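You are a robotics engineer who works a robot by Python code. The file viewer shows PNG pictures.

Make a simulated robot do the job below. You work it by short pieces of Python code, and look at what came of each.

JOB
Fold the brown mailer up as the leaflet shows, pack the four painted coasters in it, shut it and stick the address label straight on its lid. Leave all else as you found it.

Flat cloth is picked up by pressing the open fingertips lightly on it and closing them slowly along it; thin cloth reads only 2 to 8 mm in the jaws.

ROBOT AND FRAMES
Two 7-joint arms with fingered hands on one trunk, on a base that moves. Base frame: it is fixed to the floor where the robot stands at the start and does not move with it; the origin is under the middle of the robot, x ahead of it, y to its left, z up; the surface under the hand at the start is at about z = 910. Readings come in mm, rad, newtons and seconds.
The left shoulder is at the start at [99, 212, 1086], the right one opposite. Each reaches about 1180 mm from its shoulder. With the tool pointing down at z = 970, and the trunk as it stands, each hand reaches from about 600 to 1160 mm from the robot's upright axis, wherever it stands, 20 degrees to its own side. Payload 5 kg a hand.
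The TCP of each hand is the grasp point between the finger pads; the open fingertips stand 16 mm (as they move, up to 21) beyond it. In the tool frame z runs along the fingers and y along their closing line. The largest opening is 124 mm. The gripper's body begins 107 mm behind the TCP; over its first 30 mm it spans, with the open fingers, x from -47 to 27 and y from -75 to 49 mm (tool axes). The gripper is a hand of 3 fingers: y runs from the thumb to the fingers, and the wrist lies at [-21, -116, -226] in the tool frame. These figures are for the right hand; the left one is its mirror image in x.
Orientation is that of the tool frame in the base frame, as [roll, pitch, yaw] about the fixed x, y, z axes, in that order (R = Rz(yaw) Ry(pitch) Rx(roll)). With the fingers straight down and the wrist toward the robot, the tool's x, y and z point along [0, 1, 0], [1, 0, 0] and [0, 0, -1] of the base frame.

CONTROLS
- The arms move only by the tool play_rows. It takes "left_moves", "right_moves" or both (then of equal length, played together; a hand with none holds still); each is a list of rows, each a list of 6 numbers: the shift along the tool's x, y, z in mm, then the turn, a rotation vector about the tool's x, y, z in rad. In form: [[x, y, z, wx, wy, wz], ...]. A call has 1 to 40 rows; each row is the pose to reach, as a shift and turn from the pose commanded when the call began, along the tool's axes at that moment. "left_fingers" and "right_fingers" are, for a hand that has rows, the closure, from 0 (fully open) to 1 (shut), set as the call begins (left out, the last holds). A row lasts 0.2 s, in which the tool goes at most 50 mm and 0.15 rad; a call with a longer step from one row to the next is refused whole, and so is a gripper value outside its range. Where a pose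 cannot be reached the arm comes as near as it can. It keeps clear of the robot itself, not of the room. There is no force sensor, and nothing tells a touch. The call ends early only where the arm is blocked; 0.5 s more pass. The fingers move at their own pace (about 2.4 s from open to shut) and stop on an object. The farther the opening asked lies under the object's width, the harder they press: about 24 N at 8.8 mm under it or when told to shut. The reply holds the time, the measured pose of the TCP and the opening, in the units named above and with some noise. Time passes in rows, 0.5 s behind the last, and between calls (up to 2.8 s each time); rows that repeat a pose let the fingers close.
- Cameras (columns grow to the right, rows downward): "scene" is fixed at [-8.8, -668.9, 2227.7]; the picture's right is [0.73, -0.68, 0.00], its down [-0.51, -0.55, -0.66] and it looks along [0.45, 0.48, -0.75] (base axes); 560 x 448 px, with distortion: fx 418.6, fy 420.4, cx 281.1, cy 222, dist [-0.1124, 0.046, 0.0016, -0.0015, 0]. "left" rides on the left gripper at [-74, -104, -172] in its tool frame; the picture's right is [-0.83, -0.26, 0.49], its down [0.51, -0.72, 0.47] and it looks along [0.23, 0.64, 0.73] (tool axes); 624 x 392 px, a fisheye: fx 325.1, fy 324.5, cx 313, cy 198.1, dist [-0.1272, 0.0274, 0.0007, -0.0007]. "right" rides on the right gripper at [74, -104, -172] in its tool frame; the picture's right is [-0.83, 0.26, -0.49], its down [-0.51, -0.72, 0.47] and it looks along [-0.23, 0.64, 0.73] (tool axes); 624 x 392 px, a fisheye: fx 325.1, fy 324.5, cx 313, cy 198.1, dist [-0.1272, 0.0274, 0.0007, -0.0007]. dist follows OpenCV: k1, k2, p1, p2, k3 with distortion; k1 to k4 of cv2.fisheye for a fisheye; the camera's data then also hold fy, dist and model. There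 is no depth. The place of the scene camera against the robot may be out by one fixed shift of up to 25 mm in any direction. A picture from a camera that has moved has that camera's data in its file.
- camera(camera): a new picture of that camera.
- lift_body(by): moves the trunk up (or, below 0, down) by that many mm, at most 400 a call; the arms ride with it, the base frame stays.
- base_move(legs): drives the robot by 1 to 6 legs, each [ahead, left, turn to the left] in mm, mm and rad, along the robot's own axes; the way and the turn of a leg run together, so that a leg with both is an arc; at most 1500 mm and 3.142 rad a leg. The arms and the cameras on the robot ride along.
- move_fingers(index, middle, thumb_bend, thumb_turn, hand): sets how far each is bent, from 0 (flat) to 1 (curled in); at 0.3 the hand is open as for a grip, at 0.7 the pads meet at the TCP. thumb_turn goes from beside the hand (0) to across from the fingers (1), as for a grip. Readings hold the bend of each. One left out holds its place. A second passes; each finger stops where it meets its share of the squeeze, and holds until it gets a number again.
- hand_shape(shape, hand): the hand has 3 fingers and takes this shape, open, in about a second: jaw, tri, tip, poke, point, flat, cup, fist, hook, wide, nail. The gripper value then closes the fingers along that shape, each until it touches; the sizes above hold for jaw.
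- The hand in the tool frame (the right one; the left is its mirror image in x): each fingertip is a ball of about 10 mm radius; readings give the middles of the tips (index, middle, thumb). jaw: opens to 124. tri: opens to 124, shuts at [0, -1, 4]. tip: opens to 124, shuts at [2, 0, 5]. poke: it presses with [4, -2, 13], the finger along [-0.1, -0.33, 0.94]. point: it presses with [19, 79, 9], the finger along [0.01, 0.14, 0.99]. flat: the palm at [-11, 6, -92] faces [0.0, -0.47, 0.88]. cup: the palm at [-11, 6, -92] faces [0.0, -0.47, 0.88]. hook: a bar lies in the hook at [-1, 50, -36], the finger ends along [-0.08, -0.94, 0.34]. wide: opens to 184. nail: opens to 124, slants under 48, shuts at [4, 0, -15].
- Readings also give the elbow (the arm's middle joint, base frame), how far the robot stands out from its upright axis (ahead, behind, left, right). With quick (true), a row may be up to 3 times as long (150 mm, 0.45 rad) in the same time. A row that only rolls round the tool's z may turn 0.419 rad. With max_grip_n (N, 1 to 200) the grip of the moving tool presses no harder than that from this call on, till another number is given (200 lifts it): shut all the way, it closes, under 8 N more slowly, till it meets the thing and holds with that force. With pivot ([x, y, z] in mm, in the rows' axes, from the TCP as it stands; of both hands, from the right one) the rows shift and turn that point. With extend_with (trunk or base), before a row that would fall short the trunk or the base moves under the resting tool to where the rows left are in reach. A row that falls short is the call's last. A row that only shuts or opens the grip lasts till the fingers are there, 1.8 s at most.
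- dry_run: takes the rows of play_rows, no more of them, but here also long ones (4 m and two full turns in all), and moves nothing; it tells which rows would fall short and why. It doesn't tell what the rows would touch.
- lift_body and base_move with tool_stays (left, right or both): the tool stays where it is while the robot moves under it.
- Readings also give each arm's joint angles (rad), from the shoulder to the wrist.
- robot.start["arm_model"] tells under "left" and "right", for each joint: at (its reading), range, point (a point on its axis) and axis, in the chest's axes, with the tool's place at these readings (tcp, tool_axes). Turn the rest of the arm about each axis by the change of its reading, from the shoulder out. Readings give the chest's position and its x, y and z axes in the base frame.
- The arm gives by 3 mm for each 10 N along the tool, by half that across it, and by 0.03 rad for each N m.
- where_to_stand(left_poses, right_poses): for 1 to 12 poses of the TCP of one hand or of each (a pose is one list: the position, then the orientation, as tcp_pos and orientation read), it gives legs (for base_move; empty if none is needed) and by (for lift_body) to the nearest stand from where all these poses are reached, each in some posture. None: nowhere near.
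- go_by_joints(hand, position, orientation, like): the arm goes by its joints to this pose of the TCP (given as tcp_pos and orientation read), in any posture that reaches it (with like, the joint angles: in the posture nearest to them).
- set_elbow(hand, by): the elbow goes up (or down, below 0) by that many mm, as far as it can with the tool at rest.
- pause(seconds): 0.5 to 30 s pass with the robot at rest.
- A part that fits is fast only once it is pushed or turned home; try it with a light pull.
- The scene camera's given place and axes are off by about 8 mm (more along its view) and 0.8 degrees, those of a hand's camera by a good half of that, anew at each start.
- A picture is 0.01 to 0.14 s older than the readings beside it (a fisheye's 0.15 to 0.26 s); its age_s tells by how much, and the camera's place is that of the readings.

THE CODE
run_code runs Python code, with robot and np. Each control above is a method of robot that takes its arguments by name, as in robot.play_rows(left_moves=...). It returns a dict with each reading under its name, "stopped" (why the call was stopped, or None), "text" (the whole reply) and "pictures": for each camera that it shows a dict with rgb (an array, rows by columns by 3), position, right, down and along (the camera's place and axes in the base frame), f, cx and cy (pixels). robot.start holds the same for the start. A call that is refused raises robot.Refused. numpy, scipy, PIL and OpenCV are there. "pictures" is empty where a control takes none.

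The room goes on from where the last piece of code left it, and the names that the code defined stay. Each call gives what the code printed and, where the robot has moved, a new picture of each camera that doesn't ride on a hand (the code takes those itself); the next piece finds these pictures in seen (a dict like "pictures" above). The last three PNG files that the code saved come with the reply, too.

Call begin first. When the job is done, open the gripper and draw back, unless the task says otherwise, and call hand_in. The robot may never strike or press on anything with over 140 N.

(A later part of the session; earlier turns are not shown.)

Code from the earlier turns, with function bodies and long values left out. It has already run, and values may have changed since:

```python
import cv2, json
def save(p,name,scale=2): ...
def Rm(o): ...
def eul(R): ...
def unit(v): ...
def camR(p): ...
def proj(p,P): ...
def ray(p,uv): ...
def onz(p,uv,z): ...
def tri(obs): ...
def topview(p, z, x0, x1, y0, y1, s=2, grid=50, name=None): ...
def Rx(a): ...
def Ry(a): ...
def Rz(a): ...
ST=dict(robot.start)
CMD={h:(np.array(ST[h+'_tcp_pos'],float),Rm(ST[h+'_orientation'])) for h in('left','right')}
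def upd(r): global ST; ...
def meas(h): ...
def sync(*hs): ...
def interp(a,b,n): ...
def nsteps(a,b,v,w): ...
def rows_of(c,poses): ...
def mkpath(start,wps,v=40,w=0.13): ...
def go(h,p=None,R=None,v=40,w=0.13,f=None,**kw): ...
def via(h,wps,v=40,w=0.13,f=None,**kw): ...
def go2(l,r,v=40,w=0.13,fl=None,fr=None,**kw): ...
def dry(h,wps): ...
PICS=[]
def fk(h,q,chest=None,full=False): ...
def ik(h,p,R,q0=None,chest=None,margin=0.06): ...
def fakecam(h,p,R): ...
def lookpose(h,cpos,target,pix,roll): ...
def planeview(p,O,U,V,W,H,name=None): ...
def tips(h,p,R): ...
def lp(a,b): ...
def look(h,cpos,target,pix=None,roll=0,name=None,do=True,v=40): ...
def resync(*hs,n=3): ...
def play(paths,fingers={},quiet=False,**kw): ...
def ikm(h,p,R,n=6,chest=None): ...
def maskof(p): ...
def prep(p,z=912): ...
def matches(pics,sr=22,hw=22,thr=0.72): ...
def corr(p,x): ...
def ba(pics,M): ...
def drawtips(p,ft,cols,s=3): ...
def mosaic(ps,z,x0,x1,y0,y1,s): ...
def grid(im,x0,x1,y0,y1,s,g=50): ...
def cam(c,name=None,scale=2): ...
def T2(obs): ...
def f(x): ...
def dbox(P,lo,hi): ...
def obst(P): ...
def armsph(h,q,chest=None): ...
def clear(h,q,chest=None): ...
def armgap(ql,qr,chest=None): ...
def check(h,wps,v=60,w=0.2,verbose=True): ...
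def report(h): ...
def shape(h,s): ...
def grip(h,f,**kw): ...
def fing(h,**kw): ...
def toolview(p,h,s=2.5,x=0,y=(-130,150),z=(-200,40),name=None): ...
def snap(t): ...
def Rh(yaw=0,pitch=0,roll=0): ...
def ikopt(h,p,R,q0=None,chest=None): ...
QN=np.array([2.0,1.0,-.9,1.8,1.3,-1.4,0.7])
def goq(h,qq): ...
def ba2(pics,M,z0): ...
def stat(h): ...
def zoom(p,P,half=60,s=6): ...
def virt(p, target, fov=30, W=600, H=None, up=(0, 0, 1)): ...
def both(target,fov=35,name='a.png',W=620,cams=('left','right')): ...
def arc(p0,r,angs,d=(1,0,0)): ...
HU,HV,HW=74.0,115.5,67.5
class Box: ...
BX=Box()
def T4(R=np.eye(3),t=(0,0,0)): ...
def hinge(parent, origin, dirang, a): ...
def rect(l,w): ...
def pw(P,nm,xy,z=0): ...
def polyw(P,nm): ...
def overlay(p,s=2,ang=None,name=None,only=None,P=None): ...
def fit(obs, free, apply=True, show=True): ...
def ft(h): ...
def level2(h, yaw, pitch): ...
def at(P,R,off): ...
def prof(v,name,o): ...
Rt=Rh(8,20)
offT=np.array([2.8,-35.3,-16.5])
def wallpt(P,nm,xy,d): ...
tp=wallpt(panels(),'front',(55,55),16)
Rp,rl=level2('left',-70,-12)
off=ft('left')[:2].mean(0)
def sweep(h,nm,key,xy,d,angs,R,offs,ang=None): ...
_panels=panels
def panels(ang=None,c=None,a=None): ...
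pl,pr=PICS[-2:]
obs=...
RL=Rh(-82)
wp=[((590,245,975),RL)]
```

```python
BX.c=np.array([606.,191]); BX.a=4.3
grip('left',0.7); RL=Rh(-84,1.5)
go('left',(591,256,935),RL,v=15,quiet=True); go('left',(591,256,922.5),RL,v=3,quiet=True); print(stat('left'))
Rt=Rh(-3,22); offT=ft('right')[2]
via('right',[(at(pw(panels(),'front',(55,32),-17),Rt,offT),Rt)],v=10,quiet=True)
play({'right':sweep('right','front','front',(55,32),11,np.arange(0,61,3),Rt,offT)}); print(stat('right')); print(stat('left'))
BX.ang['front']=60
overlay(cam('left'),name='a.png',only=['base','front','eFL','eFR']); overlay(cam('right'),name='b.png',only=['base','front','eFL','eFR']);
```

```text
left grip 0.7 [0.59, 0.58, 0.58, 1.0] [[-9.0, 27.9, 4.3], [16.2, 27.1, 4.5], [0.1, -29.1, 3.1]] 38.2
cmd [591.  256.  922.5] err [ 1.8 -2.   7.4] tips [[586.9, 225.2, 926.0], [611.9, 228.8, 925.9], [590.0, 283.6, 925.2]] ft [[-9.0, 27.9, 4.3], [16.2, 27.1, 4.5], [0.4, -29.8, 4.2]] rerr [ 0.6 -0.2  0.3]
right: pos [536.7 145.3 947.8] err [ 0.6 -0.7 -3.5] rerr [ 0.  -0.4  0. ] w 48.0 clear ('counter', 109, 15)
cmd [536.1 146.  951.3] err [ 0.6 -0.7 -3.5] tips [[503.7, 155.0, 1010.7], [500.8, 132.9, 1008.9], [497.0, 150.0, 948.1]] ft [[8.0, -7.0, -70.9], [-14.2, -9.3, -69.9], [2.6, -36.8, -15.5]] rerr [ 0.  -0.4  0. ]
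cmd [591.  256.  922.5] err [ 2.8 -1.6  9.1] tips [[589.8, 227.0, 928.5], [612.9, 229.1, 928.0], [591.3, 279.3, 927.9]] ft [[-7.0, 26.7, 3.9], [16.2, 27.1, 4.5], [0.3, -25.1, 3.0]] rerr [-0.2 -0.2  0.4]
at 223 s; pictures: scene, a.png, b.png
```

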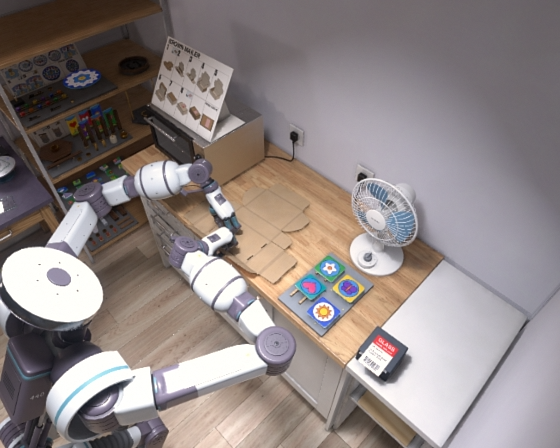

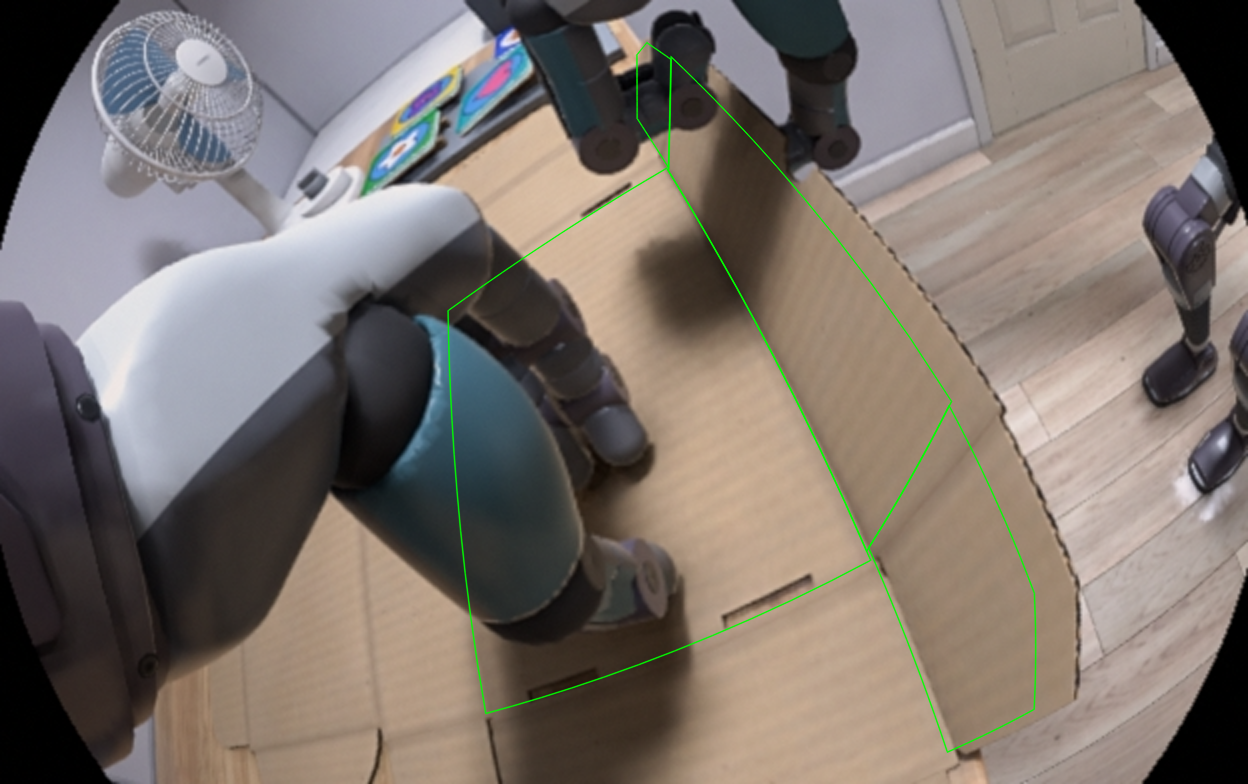

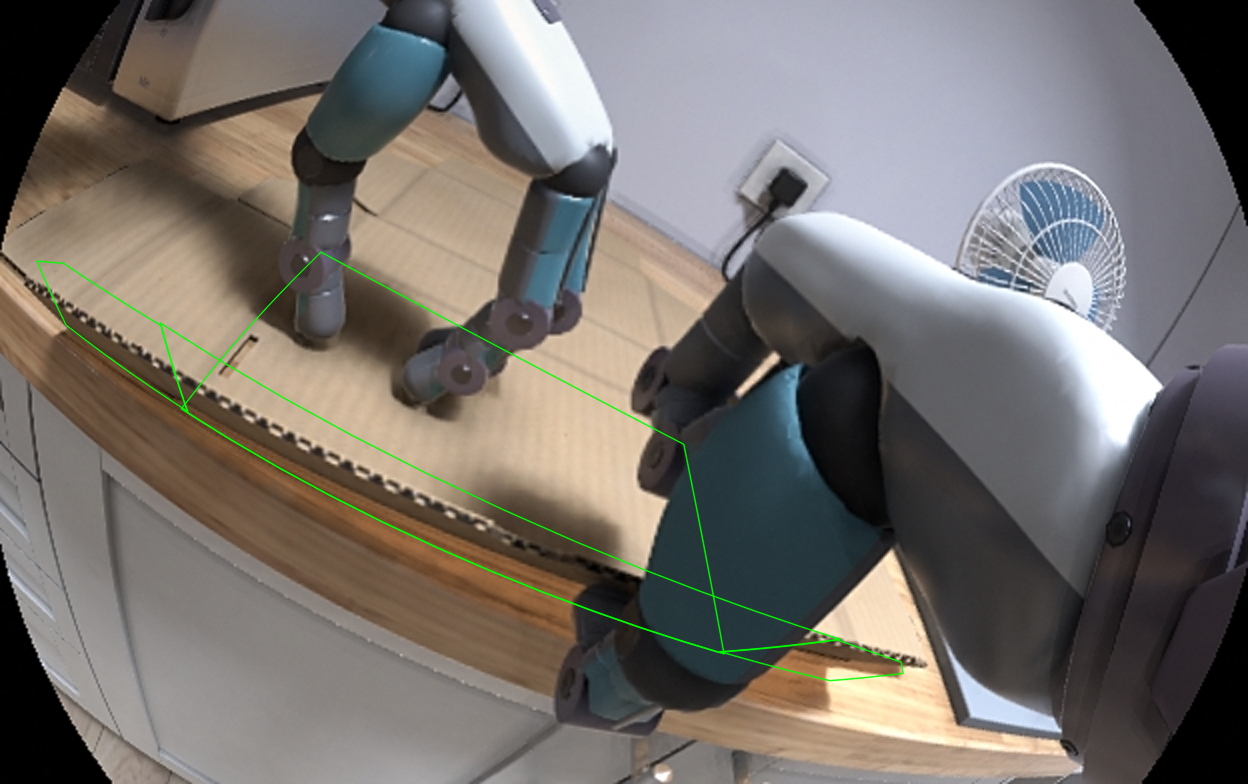

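```python
play({'right':sweep('right','front','front',(56,32),9,np.arange(60,97,3),Rt,offT)}); print(stat('right')); print(stat('left'))
BX.ang['front']=90
overlay(cam('left'),name='a.png',only=['base','front','eFL','eFR']); overlay(cam('right'),name='b.png',only=['base','front','eFL','eFR']);
```

```text
right: pos [571.1 149.1 966.7] err [1.2 0.5 0.9] rerr [ 0.  -0.4  0.2] w 47.3 clear ('counter', 121, 15)
cmd [569.9 148.6 965.8] err [1.2 0.5 0.9] tips [[538.1, 158.7, 1029.6], [535.2, 136.6, 1027.8], [532.4, 153.0, 967.5]] ft [[8.0, -7.0, -70.9], [-14.2, -9.3, -69.9], [2.0, -35.6, -15.5]] rerr [ 0.  -0.4  0.2]
cmd [591.  256.  922.5] err [ 2.4 -2.1  7.7] tips [[588.3, 226.6, 925.2], [612.2, 228.5, 926.3], [593.8, 281.2, 926.8]] ft [[-7.8, 26.6, 5.5], [16.2, 27.1, 4.5], [3.1, -27.2, 2.9]] rerr [ 0.4 -0.2 -0.3]
at 226 s; pictures: scene, a.png, b.png
```

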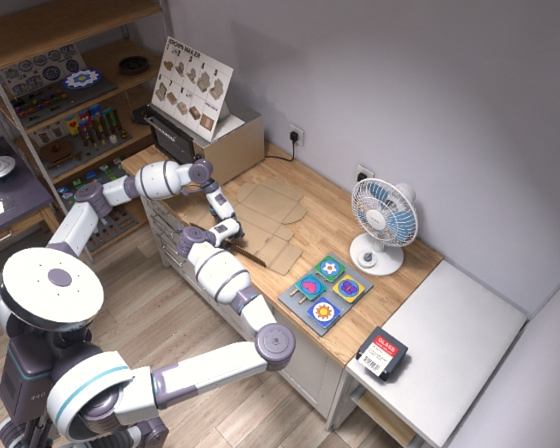

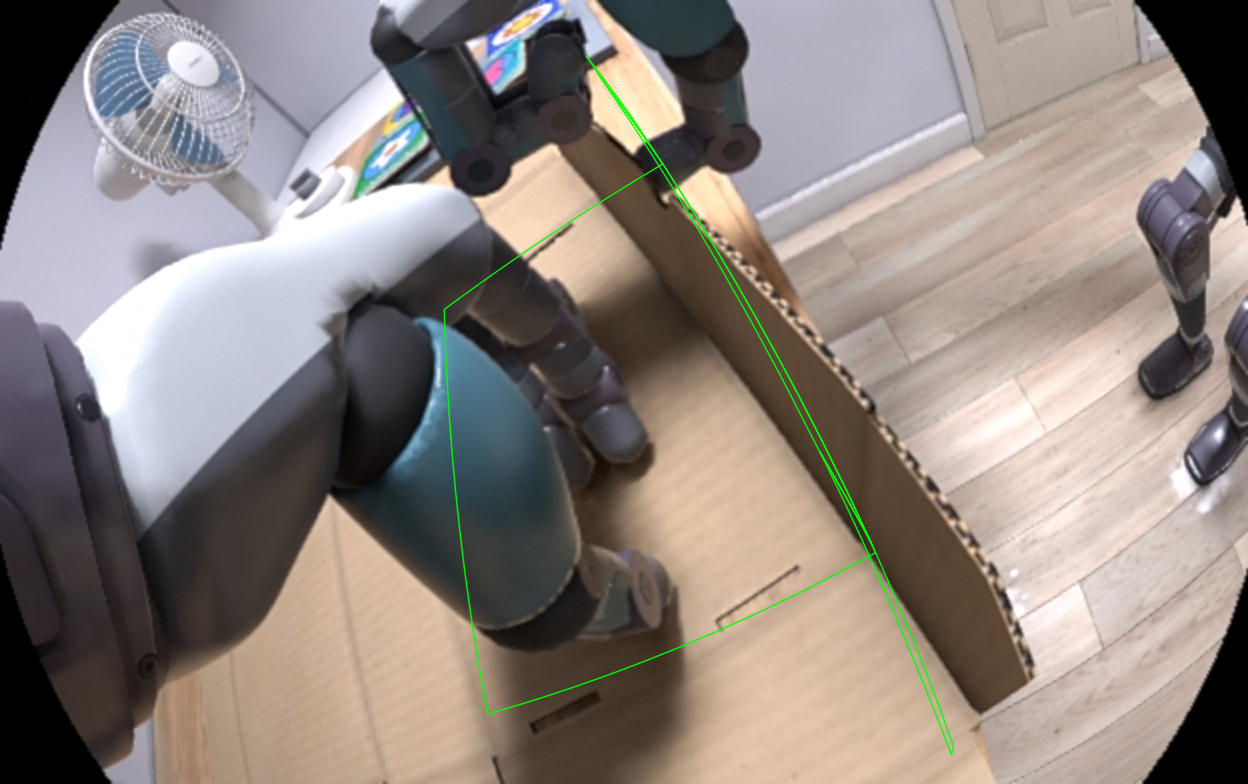

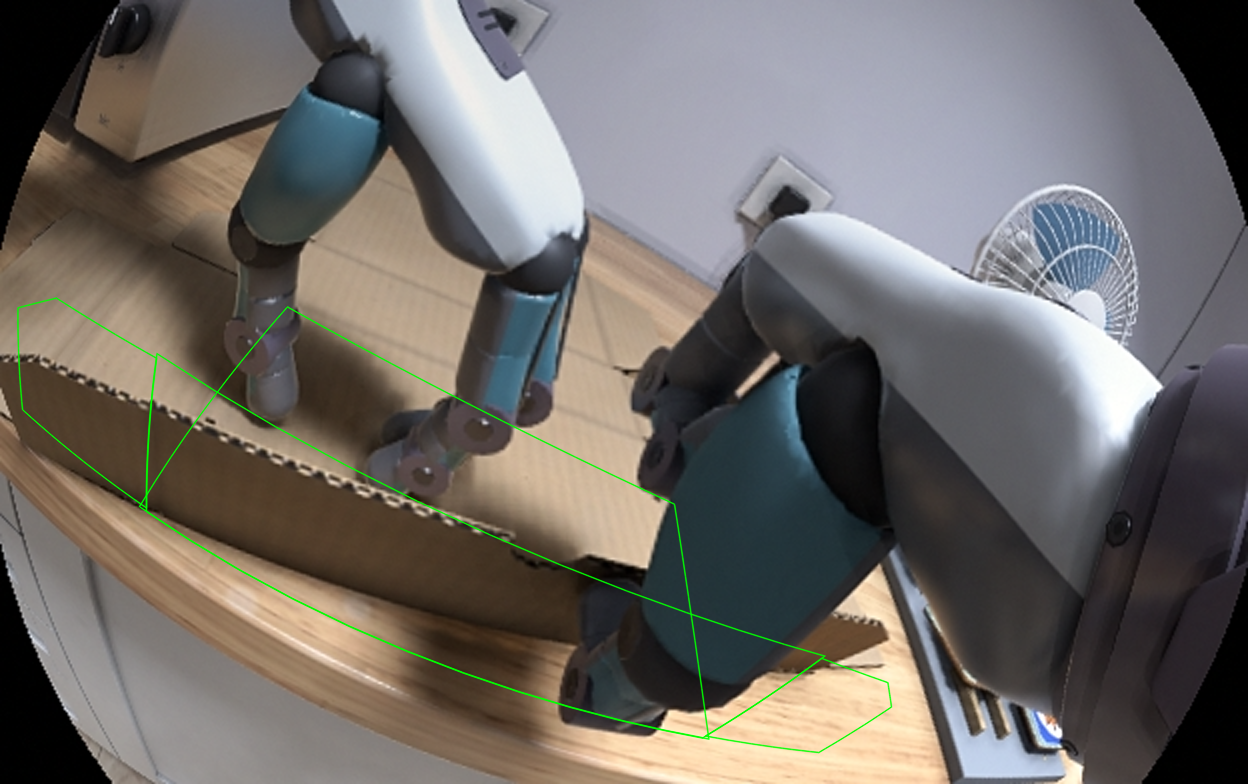

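```python
pl,pr=PICS[-2:]
obs=[(pl,'eFL',(70,2),(983,712)),(pl,'front',(67.5,-112),(872,405)),(pl,'base',(-24,108.7),(718,624)),(pl,'base',(-54,108.7),(798,570)),(pl,'base',(24,108.7),(598,697)),(pl,'base',(54,108.7),(532,728)),(pl,'base',(-54,-108.7),(573,225)),(pl,'base',(-24,-108.7),(525,260)),
(pr,'front',(67.5,-9),(512,534)),(pr,'front',(67.5,9),(585,558))]
fit(obs,['x','y','a','front']); peak=BX.ang['front']
via('right',[(at(pw(panels({'front':45}),'front',(55,32),-14),Rt,offT),Rt),(at((460,150,950),Rt,offT),Rt)],v=6,quiet=True)
upd(robot.pause(seconds=2))
cam('left','a.png'); cam('right','b.png');
```

```text
{'x': 624.9, 'y': 202.7, 'a': 13.9, 'front': 76.2} res [-1.7  0.8 -4.3 -4.5  0.7 -0.5  1.3 -1.  -0.1 -1.  -0.1  0.5 -0.   2.7  1.8  2.9 -1.4  2.6 -8.2 -0.9]
at 231 s; pictures: scene, a.png, b.png
```

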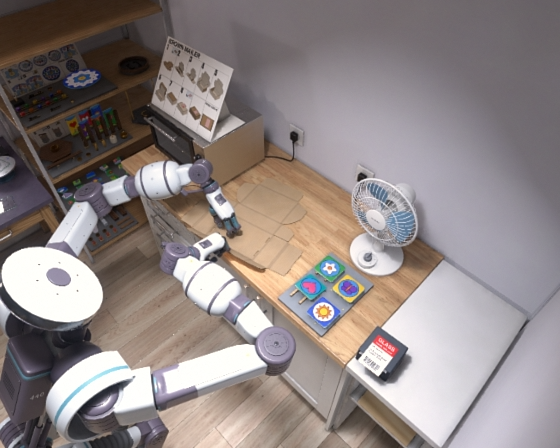

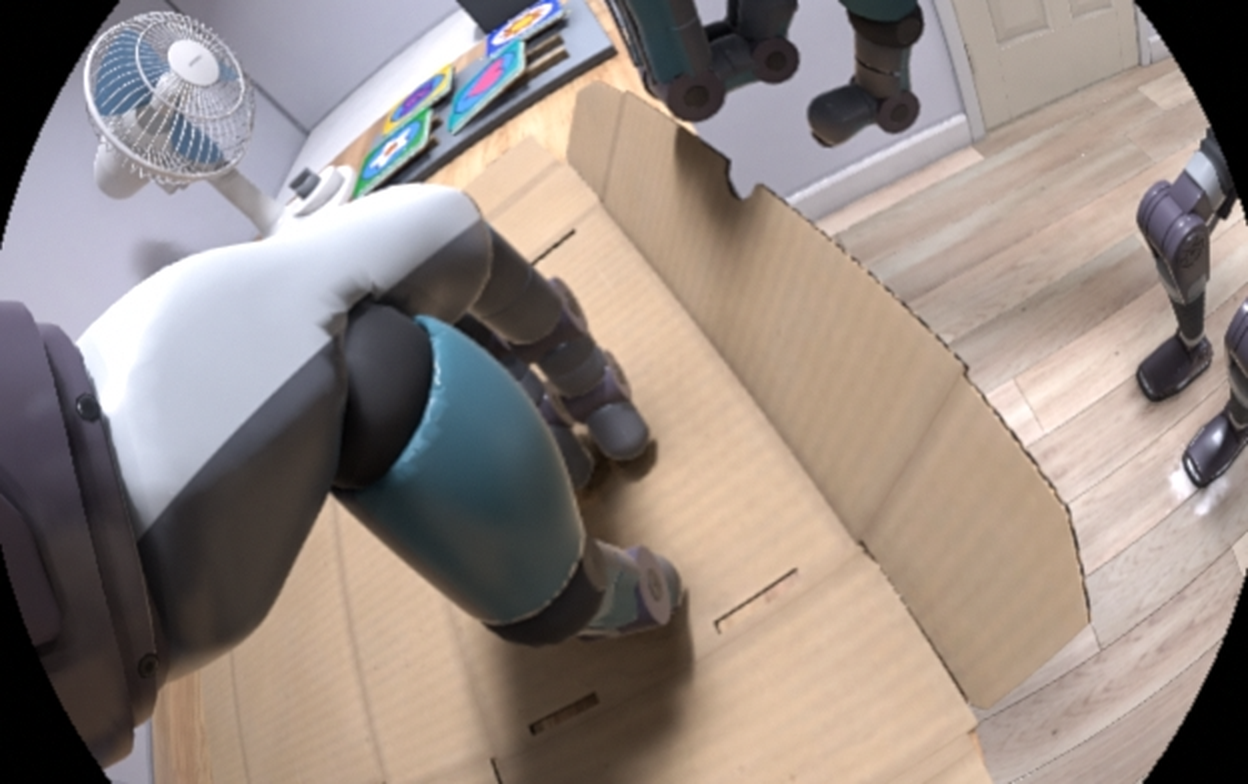

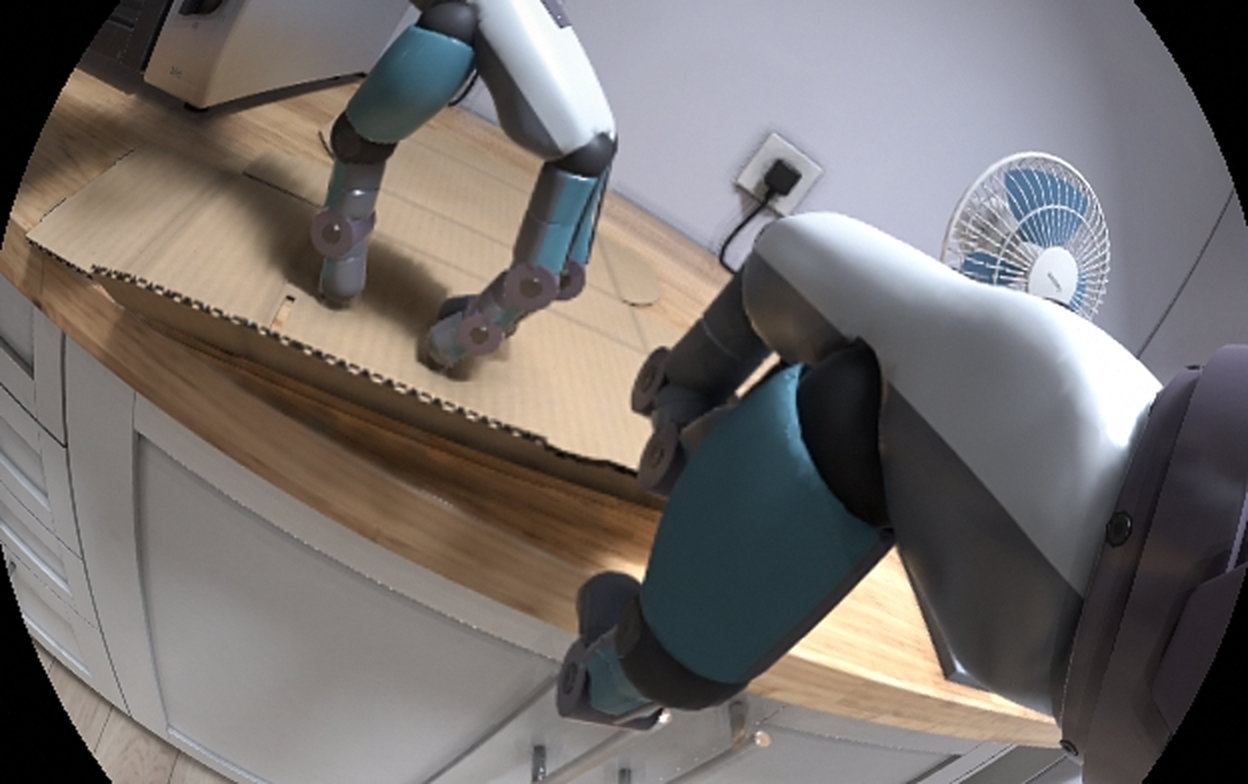

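```python
pl,pr=PICS[-2:]
obs=[(pl,'eFL',(70,2),(978,709)),(pl,'front',(67.5,-112),(965,368)),(pl,'base',(-24,108.7),(716,626)),(pl,'base',(-54,108.7),(797,571)),(pl,'base',(24,108.7),(597,698)),(pl,'base',(54,108.7),(531,729)),(pl,'base',(-54,-108.7),(575,231)),(pl,'front',(67.5,-9),(759,184)),(pl,'front',(67.5,9),(728,159)),(pl,'base',(-74,113),(861,541)),
(pr,'front',(67.5,-9),(546,440)),(pr,'front',(67.5,9),(597,460))]
fit(obs,['x','y','a','front'])
overlay(cam('scene'),s=3,name='a.png');
```

```text
{'x': 622.6, 'y': 203.9, 'a': 13.9, 'front': 47.0} res [ 0.5  3.2  0.2 -4.8  0.5 -0.3  0.8 -0.1 -0.9 -0.8 -0.9  0.4 -1.4 -0.3 -2.9 -4.4 -0.4 -1.3 -0.7  0.5 -2.1  0.9 -3.  -0.1]
at 231 s; pictures: a.png
```

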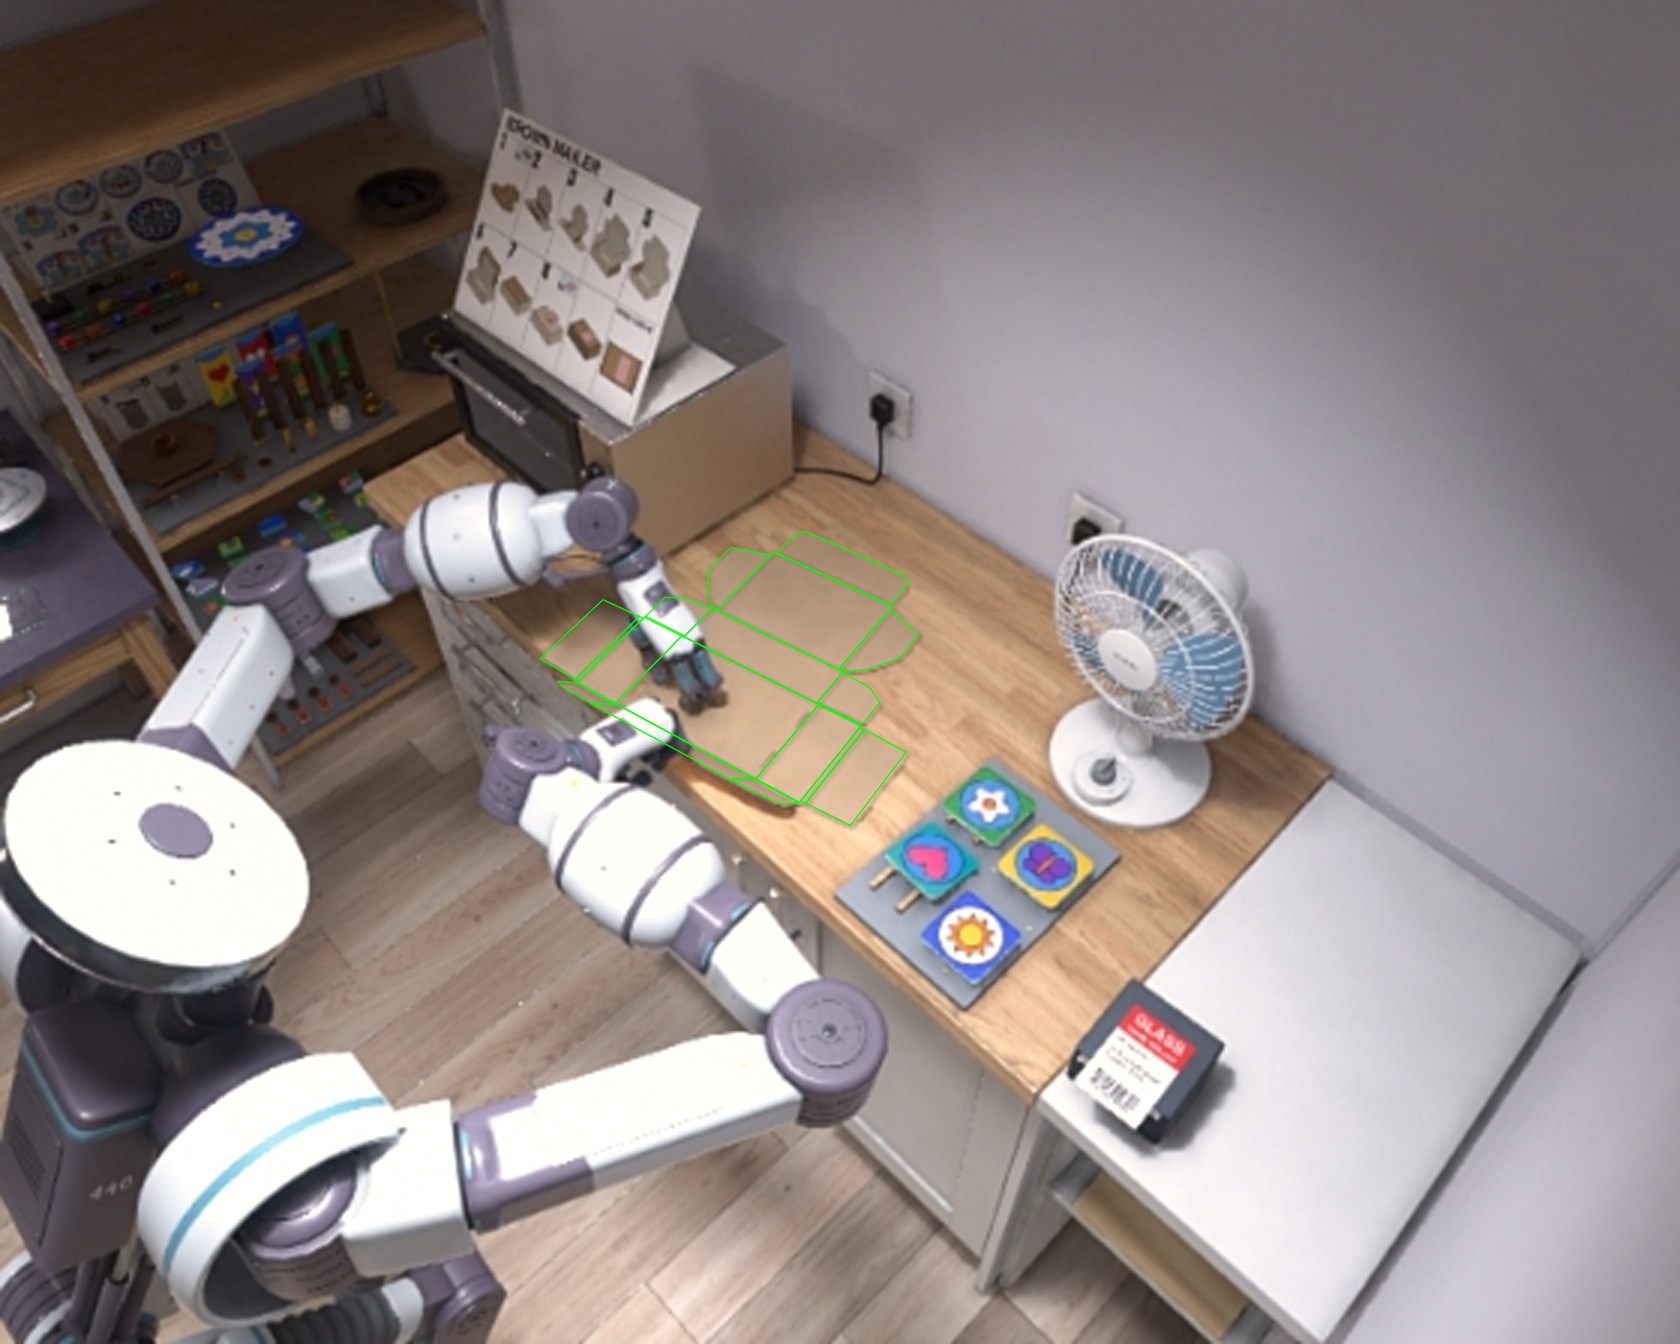

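```python
def bp(u,v,z): return np.r_[BX.c+Rz(BX.a)[:2,:2]@np.array([u,v]),z]
go('left',CMD['left'][0]+[0,0,40],v=15,quiet=True)
RL=Rh(BX.a-92,1.5)
for v_ in (0,-15,-30): check('left',[(bp(102,v_,960),RL),(bp(102,v_,925),RL)])
```

```text
check left ik err 0.0 worst ('oven', 21, 9) q [ 2.05  0.57 -1.22  1.11  1.85 -1.32 -0.87] arm gap 187
check left ik err 0.0 worst ('oven', 31, 9) q [ 2.05  0.54 -1.23  1.1   1.85 -1.32 -0.86] arm gap 179
check left ik err 0.0 worst ('oven', 37, 9) q [ 2.06  0.52 -1.23  1.08  1.84 -1.31 -0.86] arm gap 170
at 232 s; pictures: scene
```

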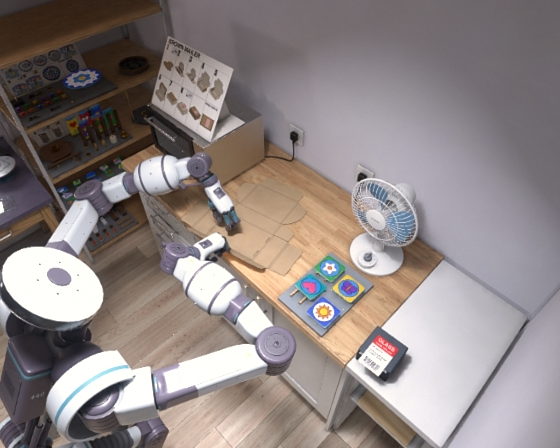

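```python
via('left',[(bp(102,-22,960),RL),(bp(102,-22,935),RL)],v=20,quiet=True); go('left',bp(102,-22,923),v=3,quiet=True); print(stat('left'))
Rt=Rh(BX.a-6,22); offT=ft('right')[2]
def tiltpt(phi,d=11,fr=47): return pw(panels({'tilt':phi,'back':phi,'front':fr}),'front',(42,24),-d)
print(tiltpt(0),tiltpt(30,fr=53),tiltpt(50,fr=55))
via('right',[(at(tiltpt(0)+[-40,-10,0],Rt,offT),Rt),(at(tiltpt(0,14),Rt,offT),Rt)],v=10,quiet=True)
play({'right':[(at(tiltpt(ph,fr=47+min(ph,7)),Rt,offT),Rt) for ph in np.arange(0,31,1.5)]}); print(stat('right')); print(stat('left'))
g=dict(tilt=30,back=30,front=54)
overlay(cam('left'),name='a.png',ang=g); overlay(cam('right'),name='b.png',ang=g);
```

```text
cmd [726.9 207.1 923. ] err [ 1.5 -0.   5.6] tips [[725.5, 177.6, 923.8], [749.8, 183.8, 924.7], [722.3, 236.7, 923.3]] ft [[-8.9, 28.2, 5.3], [16.2, 27.1, 4.5], [0.1, -30.3, 4.7]] rerr [ 0.4 -0.2 -0.1]
[520.93  154.006 934.215] [ 560.222  163.746 1025.346] [ 608.094  175.612 1067.79 ]
right: pos [ 600.9  166.9 1023.3] err [ 1.4  0.6 -0.5] rerr [ 0.2 -0.2  0.1] w 46.5 clear ('counter', 176, 15)
cmd [ 599.5  166.3 1023.8] err [ 1.4  0.6 -0.5] tips [[566.8, 170.1, 1086.3], [568.4, 148.3, 1084.5], [561.9, 164.6, 1024.0]] ft [[8.0, -7.0, -70.9], [-13.8, -9.0, -69.8], [3.1, -35.8, -15.4]] rerr [ 0.2 -0.2  0.1]
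cmd [726.9 207.1 923. ] err [2.  0.2 5.8] tips [[725.9, 177.8, 924.0], [750.3, 184.0, 924.9], [723.1, 234.9, 924.1]] ft [[-8.9, 28.2, 5.3], [16.2, 27.1, 4.5], [-0.1, -28.3, 4.1]] rerr [ 0.4 -0.2 -0.2]
at 243 s; pictures: scene, a.png, b.png
```

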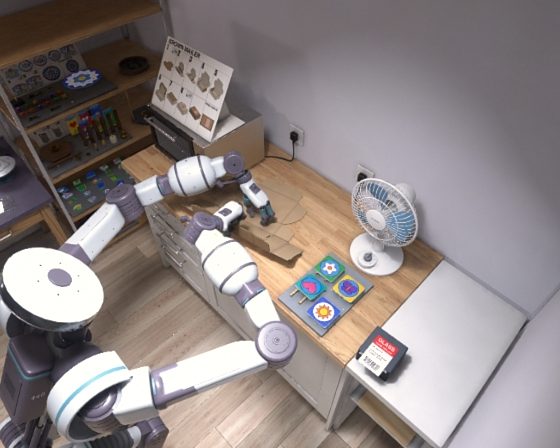

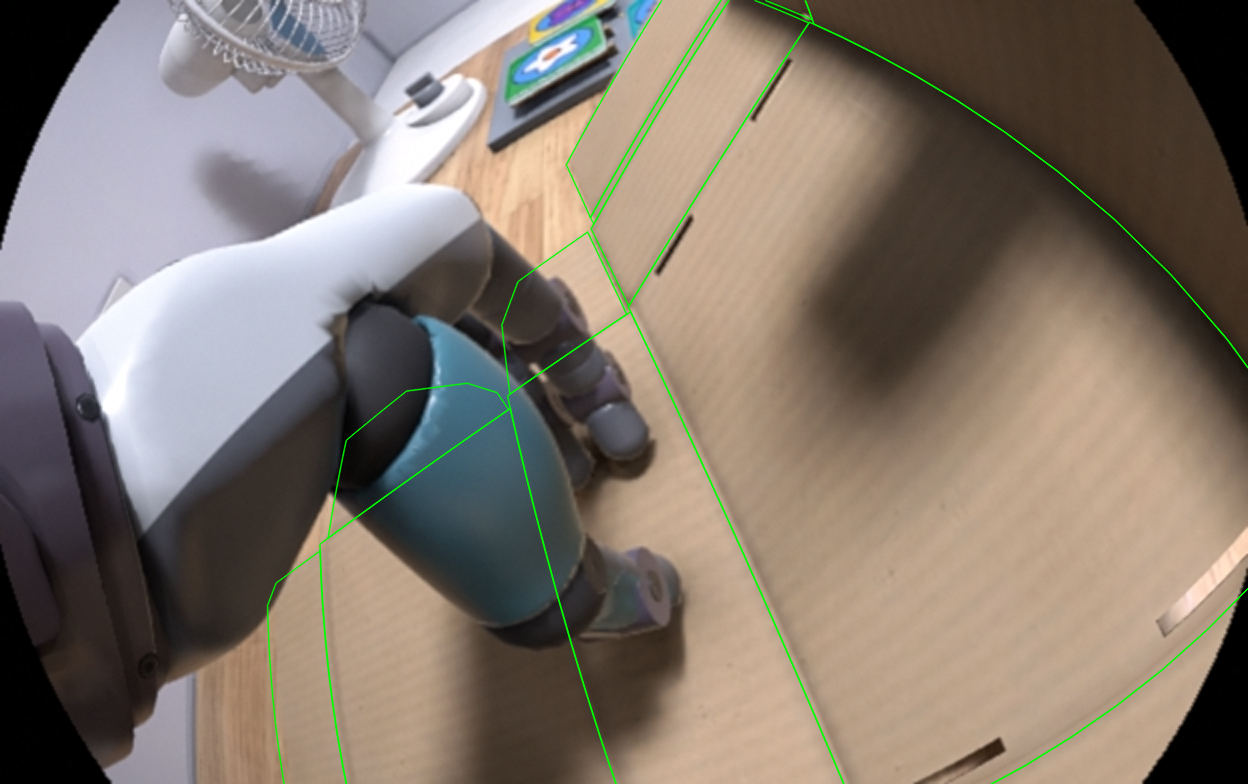

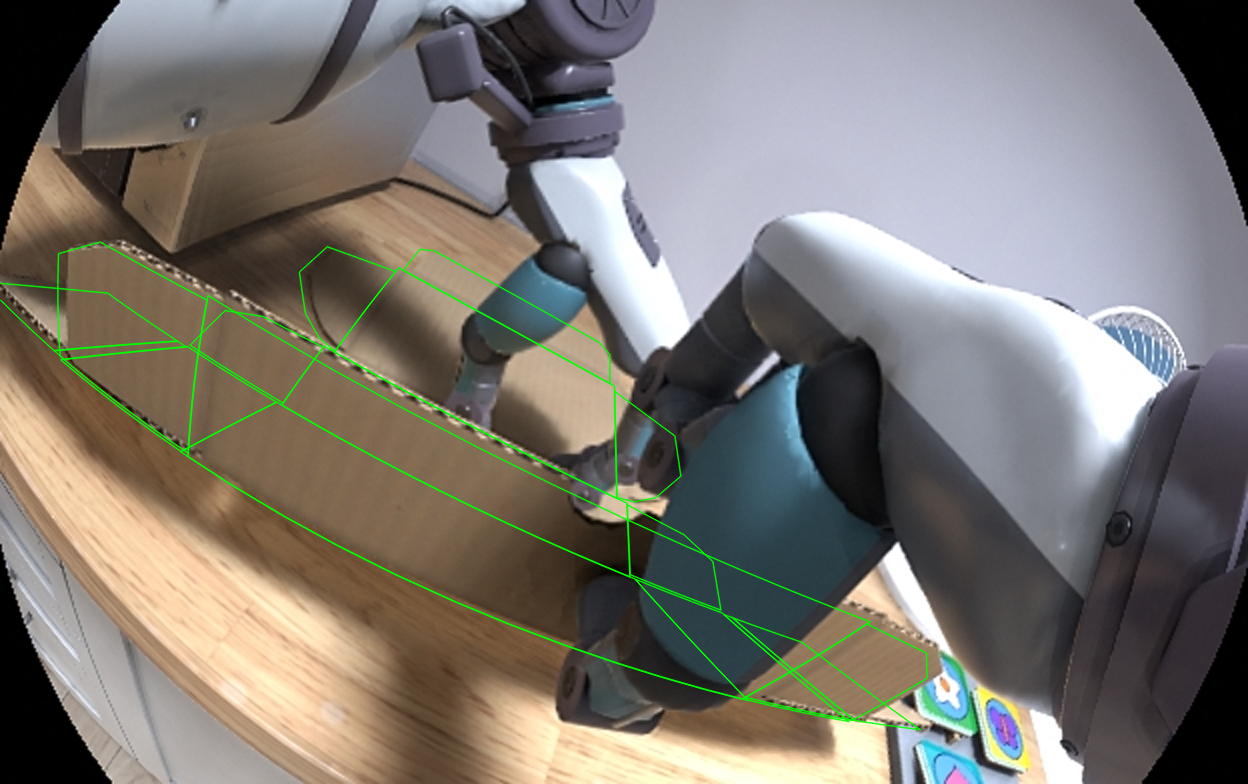

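```python
def ppts(P,names=None,step=10):
    out={}
    for nm in names or P:
        q=P[nm][1]; lo,hi=q.min(0),q.max(0); g=[(a,b) for a in np.arange(lo[0],hi[0]+.1,step) for b in np.arange(lo[1],hi[1]+.1,step) if cv2.pointPolygonTest(q.astype(np.float32),(float(a),float(b)),False)>=0]
        for i in range(len(q)): g+=list(np.linspace(q[i],q[(i+1)%len(q)],int(np.linalg.norm(q[i]-q[(i+1)%len(q)])/5)+2))
        g=np.array(g); out[nm]=(np.c_[g,np.zeros(len(g)),np.ones(len(g))]@P[nm][0].T)[:,:3]
    return out
def pclear(S,P,names=None,top=3):
    o=[]
    for nm,W in ppts(P,names).items():
        d=np.linalg.norm(W[:,None]-S[None,:,:3],axis=2)-S[None,:,3]; o.append((round(float(d.min())),nm,int(d.min(0).argmin())))
    return sorted(o)[:top]
for ph in (40,48,52): print(ph,pclear(armsph('left',ST['left_joint angles']),panels(dict(tilt=ph,back=ph,front=56))))
play({'right':[(at(tiltpt(ph,fr=54),Rt,offT),Rt) for ph in np.arange(31,48.1,1.5)]}); print(stat('right')); print(stat('left'))
g=dict(tilt=47.5,back=47.5,front=55)
overlay(cam('right'),name='b.png',ang=g);
```

```text
40 [(0, 'eFL', 8), (32, 'front', 9), (42, 'iL', 8)]
48 [(-14, 'eFL', 8), (12, 'front', 9), (26, 'iL', 8)]
52 [(-20, 'eFL', 9), (4, 'front', 9), (20, 'iL', 8)]
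right: pos [ 639.1  178.  1060.7] err [-0.3  1.8 -1. ] rerr [ 0.1 -0.   0.3] w 46.8 clear ('coasters', 194, 4)
cmd [ 639.4  176.2 1061.7] err [-0.3  1.8 -1. ] tips [[605.2, 181.0, 1123.8], [607.9, 159.2, 1122.2], [599.4, 174.5, 1061.7]] ft [[8.0, -7.0, -70.9], [-14.0, -8.0, -69.6], [2.2, -36.5, -15.8]] rerr [ 0.1 -0.   0.3]
cmd [726.9 207.1 923. ] err [ 2.  -0.1  7.5] tips [[726.0, 177.5, 925.7], [750.3, 183.7, 926.7], [723.9, 235.2, 926.1]] ft [[-8.9, 28.2, 5.3], [16.2, 27.1, 4.5], [0.8, -28.7, 3.8]] rerr [ 0.4 -0.4 -0.2]
at 245 s; pictures: scene, b.png
```

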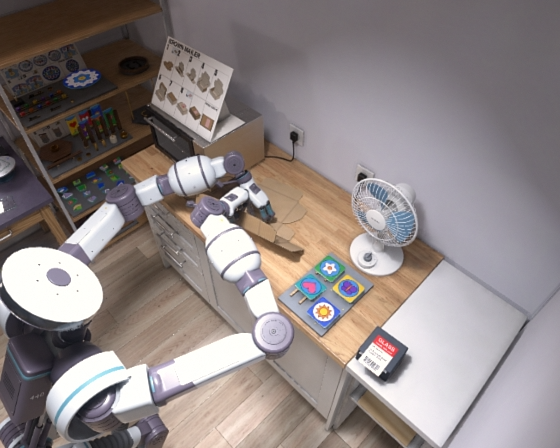

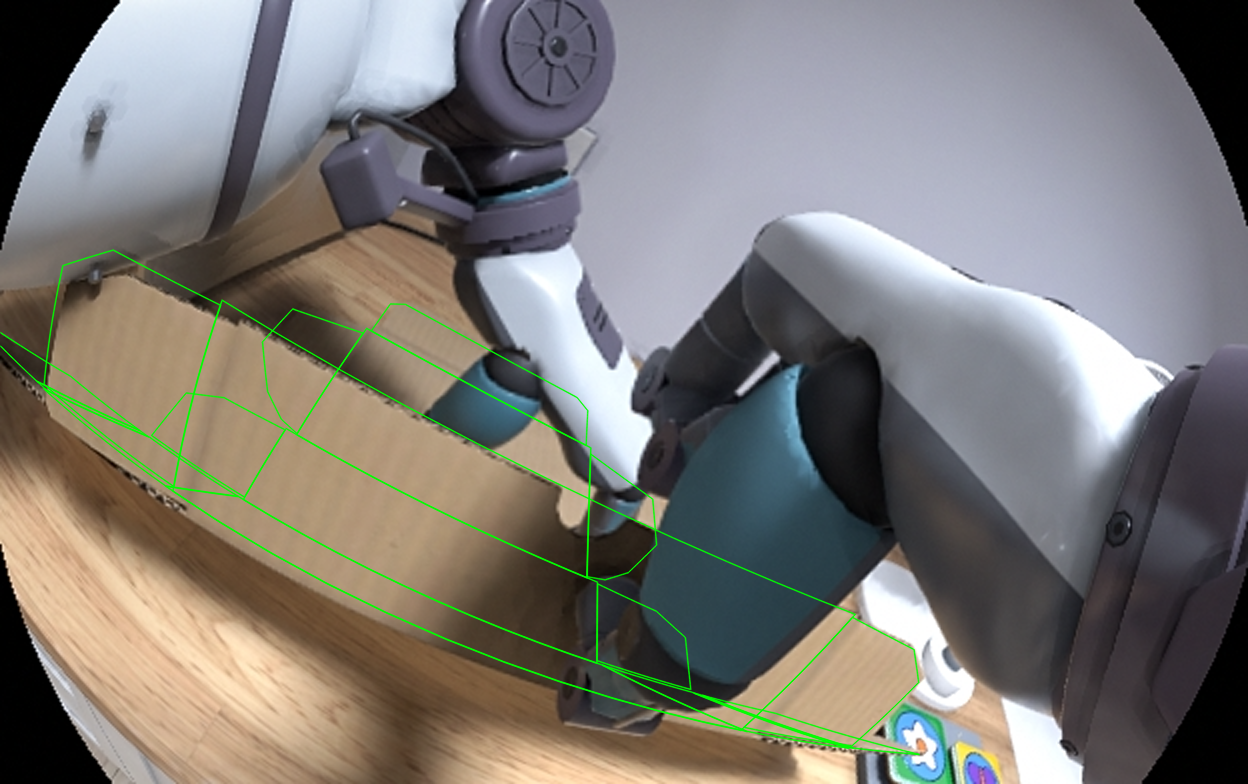

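```python
play({'right':[(at(tiltpt(ph,d=12,fr=50),Rt,offT),Rt) for ph in np.arange(46,7,-2)]},quiet=True)
via('right',[(at(tiltpt(6,d=12)+[-50,-15,0],Rt,offT),Rt),((500,40,1040),Rh(15,10))],v=20,quiet=True)
go('left',bp(102,-22,960),v=3,quiet=True); go('left',bp(80,0,1040),v=20,quiet=True)
g=dict(tilt=0,back=14)
overlay(cam('right'),name='b.png',ang=g); overlay(cam('left'),name='a.png',ang=g);
```

```text
at 257 s; pictures: scene, b.png, a.png
```

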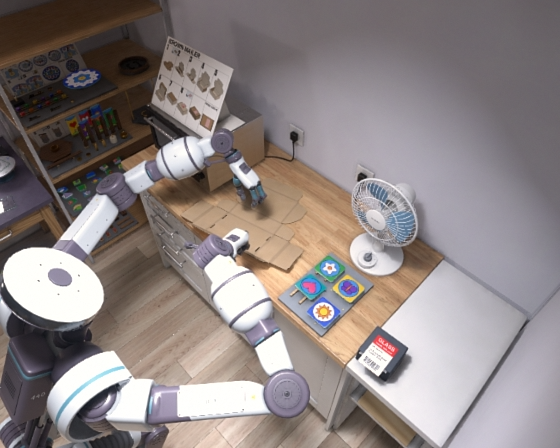

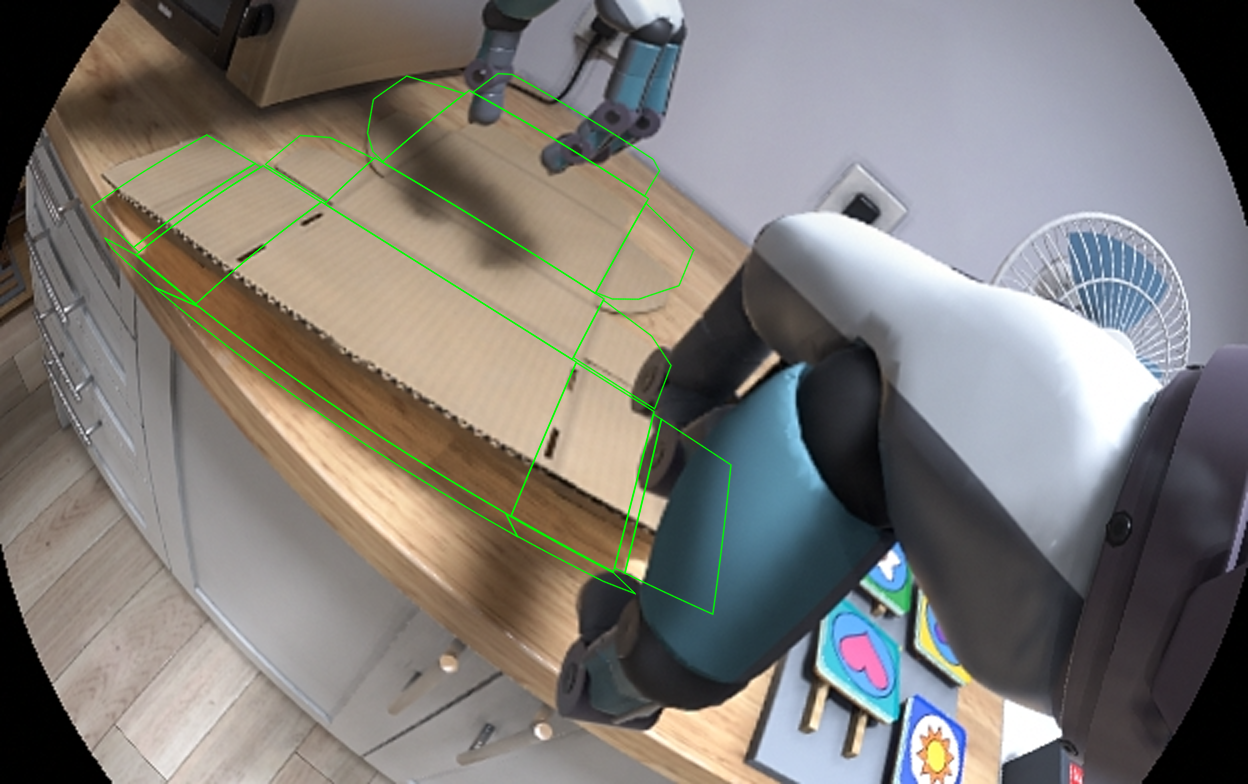

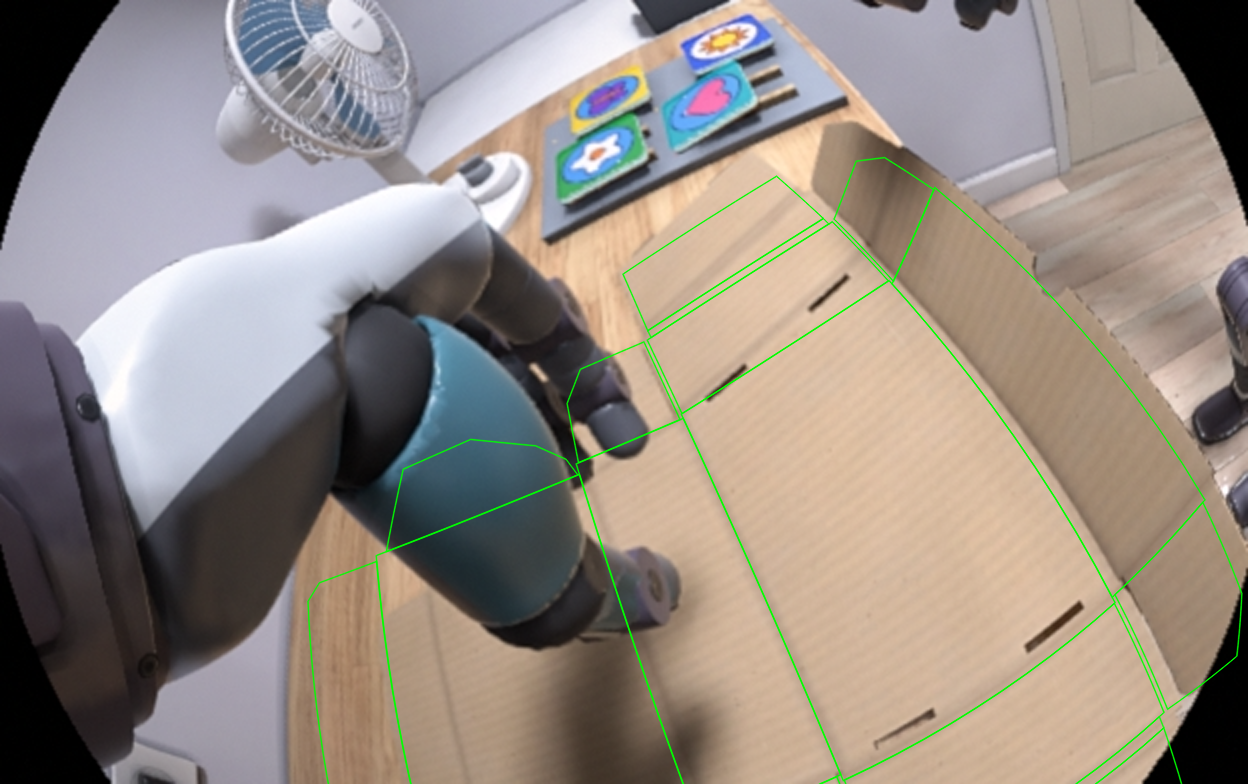

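```python
pr,pl=PICS[-2:]
BX.ang.update(tilt=13,back=13)
def slots(p,d): 
    return [(p,'base',(u,108.7*s),uv) for (u,s),uv in d.items()]
obs=slots(pl,{(24,-1):(745,367),(54,-1):(708,400),(-54,-1):(848,277),(-24,-1):(810,309),(-54,1):(1081,605),(-24,1):(1026,650),(24,1):(934,711),(54,1):(876,746)})+[(pl,'front',(67.5,9),(1034,262)),(pl,'front',(67.5,-9),(1070,289))]+slots(pr,{(24,1):(301,223),(54,1):(322,214),(-24,1):(264,247),(-24,-1):(556,431),(-54,-1):(548,457),(54,-1):(575,366)})
d=fit(obs,['x','y','a','tilt','front']); BX.ang['back']=BX.ang['tilt']; BX.ang['tilt']=0
shape('right','hook'); 
go('left',bp(0,90,1060),Rh(BX.a-80,0),v=25,quiet=True)
shape('left','flat'); fing('left',index=0.1,middle=0.06)
Rp,rl=level2('left',BX.a-88,14); off=ft('left')[:2].mean(0); print(rl,off,(ft('left')@Rp.T).round())
ch=(np.array(ST['chest position'])+[90,20,0],np.array(ST['chest axes']).T)
q,e=ikopt('left',at(bp(-18,55,921),Rp,off),Rp,q0=QN,chest=ch); print('left',e,q,clear('left',q,ch),fk('left',q,ch,True)[2][[3,5]].round())
offH=ft('right')[:2].mean(0); Rk=Rh(BX.a+4,4)
def lidang(b,b0): k=min(1,(b-b0)/29); return dict(back=b,lid=23*k,tuck=5.6*k)
for b in (13,42,70,100,120):
    P=at(pw(panels(lidang(b,13)),'tuck',(42,-25),-11),Rk,offH); qr,e=ikopt('right',P,Rk,q0=QN,chest=ch); print(b,P.round(),round(e),qr.round(2),clear('right',qr,ch),armgap(q,qr,ch),pclear(armsph('left',q,ch),panels(lidang(b,13)),top=2),pclear(armsph('right',qr,ch),panels(lidang(b,13)),top=1))
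```

```text
{'x': 625.0, 'y': 200.9, 'a': 14.5, 'tilt': 11.2, 'front': 40.5} res [-0.2 -0.4 -1.5 -0.2 -0.1  0.2 -0.7  1.3 -1.1 -0.5 -1.1 -0.8 -1.5  0.3 -1.6 -0.6  2.5 -1.5 -2.3 -2.  -2.1  0.9 -2.2 -0.2 -2.3 -0.5 -4.1 -0.8 -4.8  0.8 -3.6
  1.6]
right hook [0.57, 0.47, 0.76, 0.12] [[11.5, 43.6, -17.4], [-15.5, 50.5, -9.3], [61.6, 60.6, -52.2]] 40.1 
left flat [0.03, 0.02, 0.34, 0.16] [[-16.0, 115.5, -27.0], [14.4, 128.0, -20.5], [-56.7, 64.8, -54.9]] 119.0 
left [0.09, 0.06, 0.7, 0.02] [[-12.8, 104.6, -15.6], [14.2, 121.3, -15.1], [-50.9, 69.2, -55.8]] 
-8.0 [  0.7  112.95 -15.35] [[  18.  -96.   42.]
 [  48. -105.   42.]
 [ -26.  -62.   77.]]
left 0.0016643997323805167 [ 1.405  1.061 -0.65   1.854  1.948 -1.243 -0.687] ('oven', 26, 11) [[ 189.  729.  949.]
 [ 564.  524. 1065.]]
13 [903. 245. 939.] 0 [ 2.09  0.1  -1.25  0.98  0.96 -1.15  0.56] ('coasters', 80, 4) 197 [(39, 'iL', 15), (43, 'rL', 15)] [(66, 'lid', 15)]
42 [ 793.  216. 1104.] 0 [ 2.29  0.28 -1.26  1.36  1.11 -1.39  0.74] ('coasters', 171, 4) 265 [(39, 'iL', 15), (43, 'rL', 15)] [(66, 'tuck', 15)]
70 [ 681.  187. 1143.] 0 [ 2.38  0.43 -1.28  1.69  1.22 -1.49  0.93] ('coasters', 215, 4) 290 [(39, 'iL', 15), (43, 'rL', 15)] [(63, 'tuck', 15)]
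100 [ 557.  155. 1120.] 0 [ 2.42  0.57 -1.3   2.05  1.27 -1.55  1.15] ('holder', 218, 4) 289 [(29, 'dustL', 15), (39, 'iL', 15)] [(66, 'tuck', 15)]
120 [ 488.  137. 1069.] 0 [ 2.4   0.64 -1.33  2.27  1.25 -1.56  1.31] ('holder', 204, 4) 286 [(13, 'dustL', 15), (31, 'eBL', 15)] [(73, 'tuck', 15)]
at 263 s; pictures: scene
```

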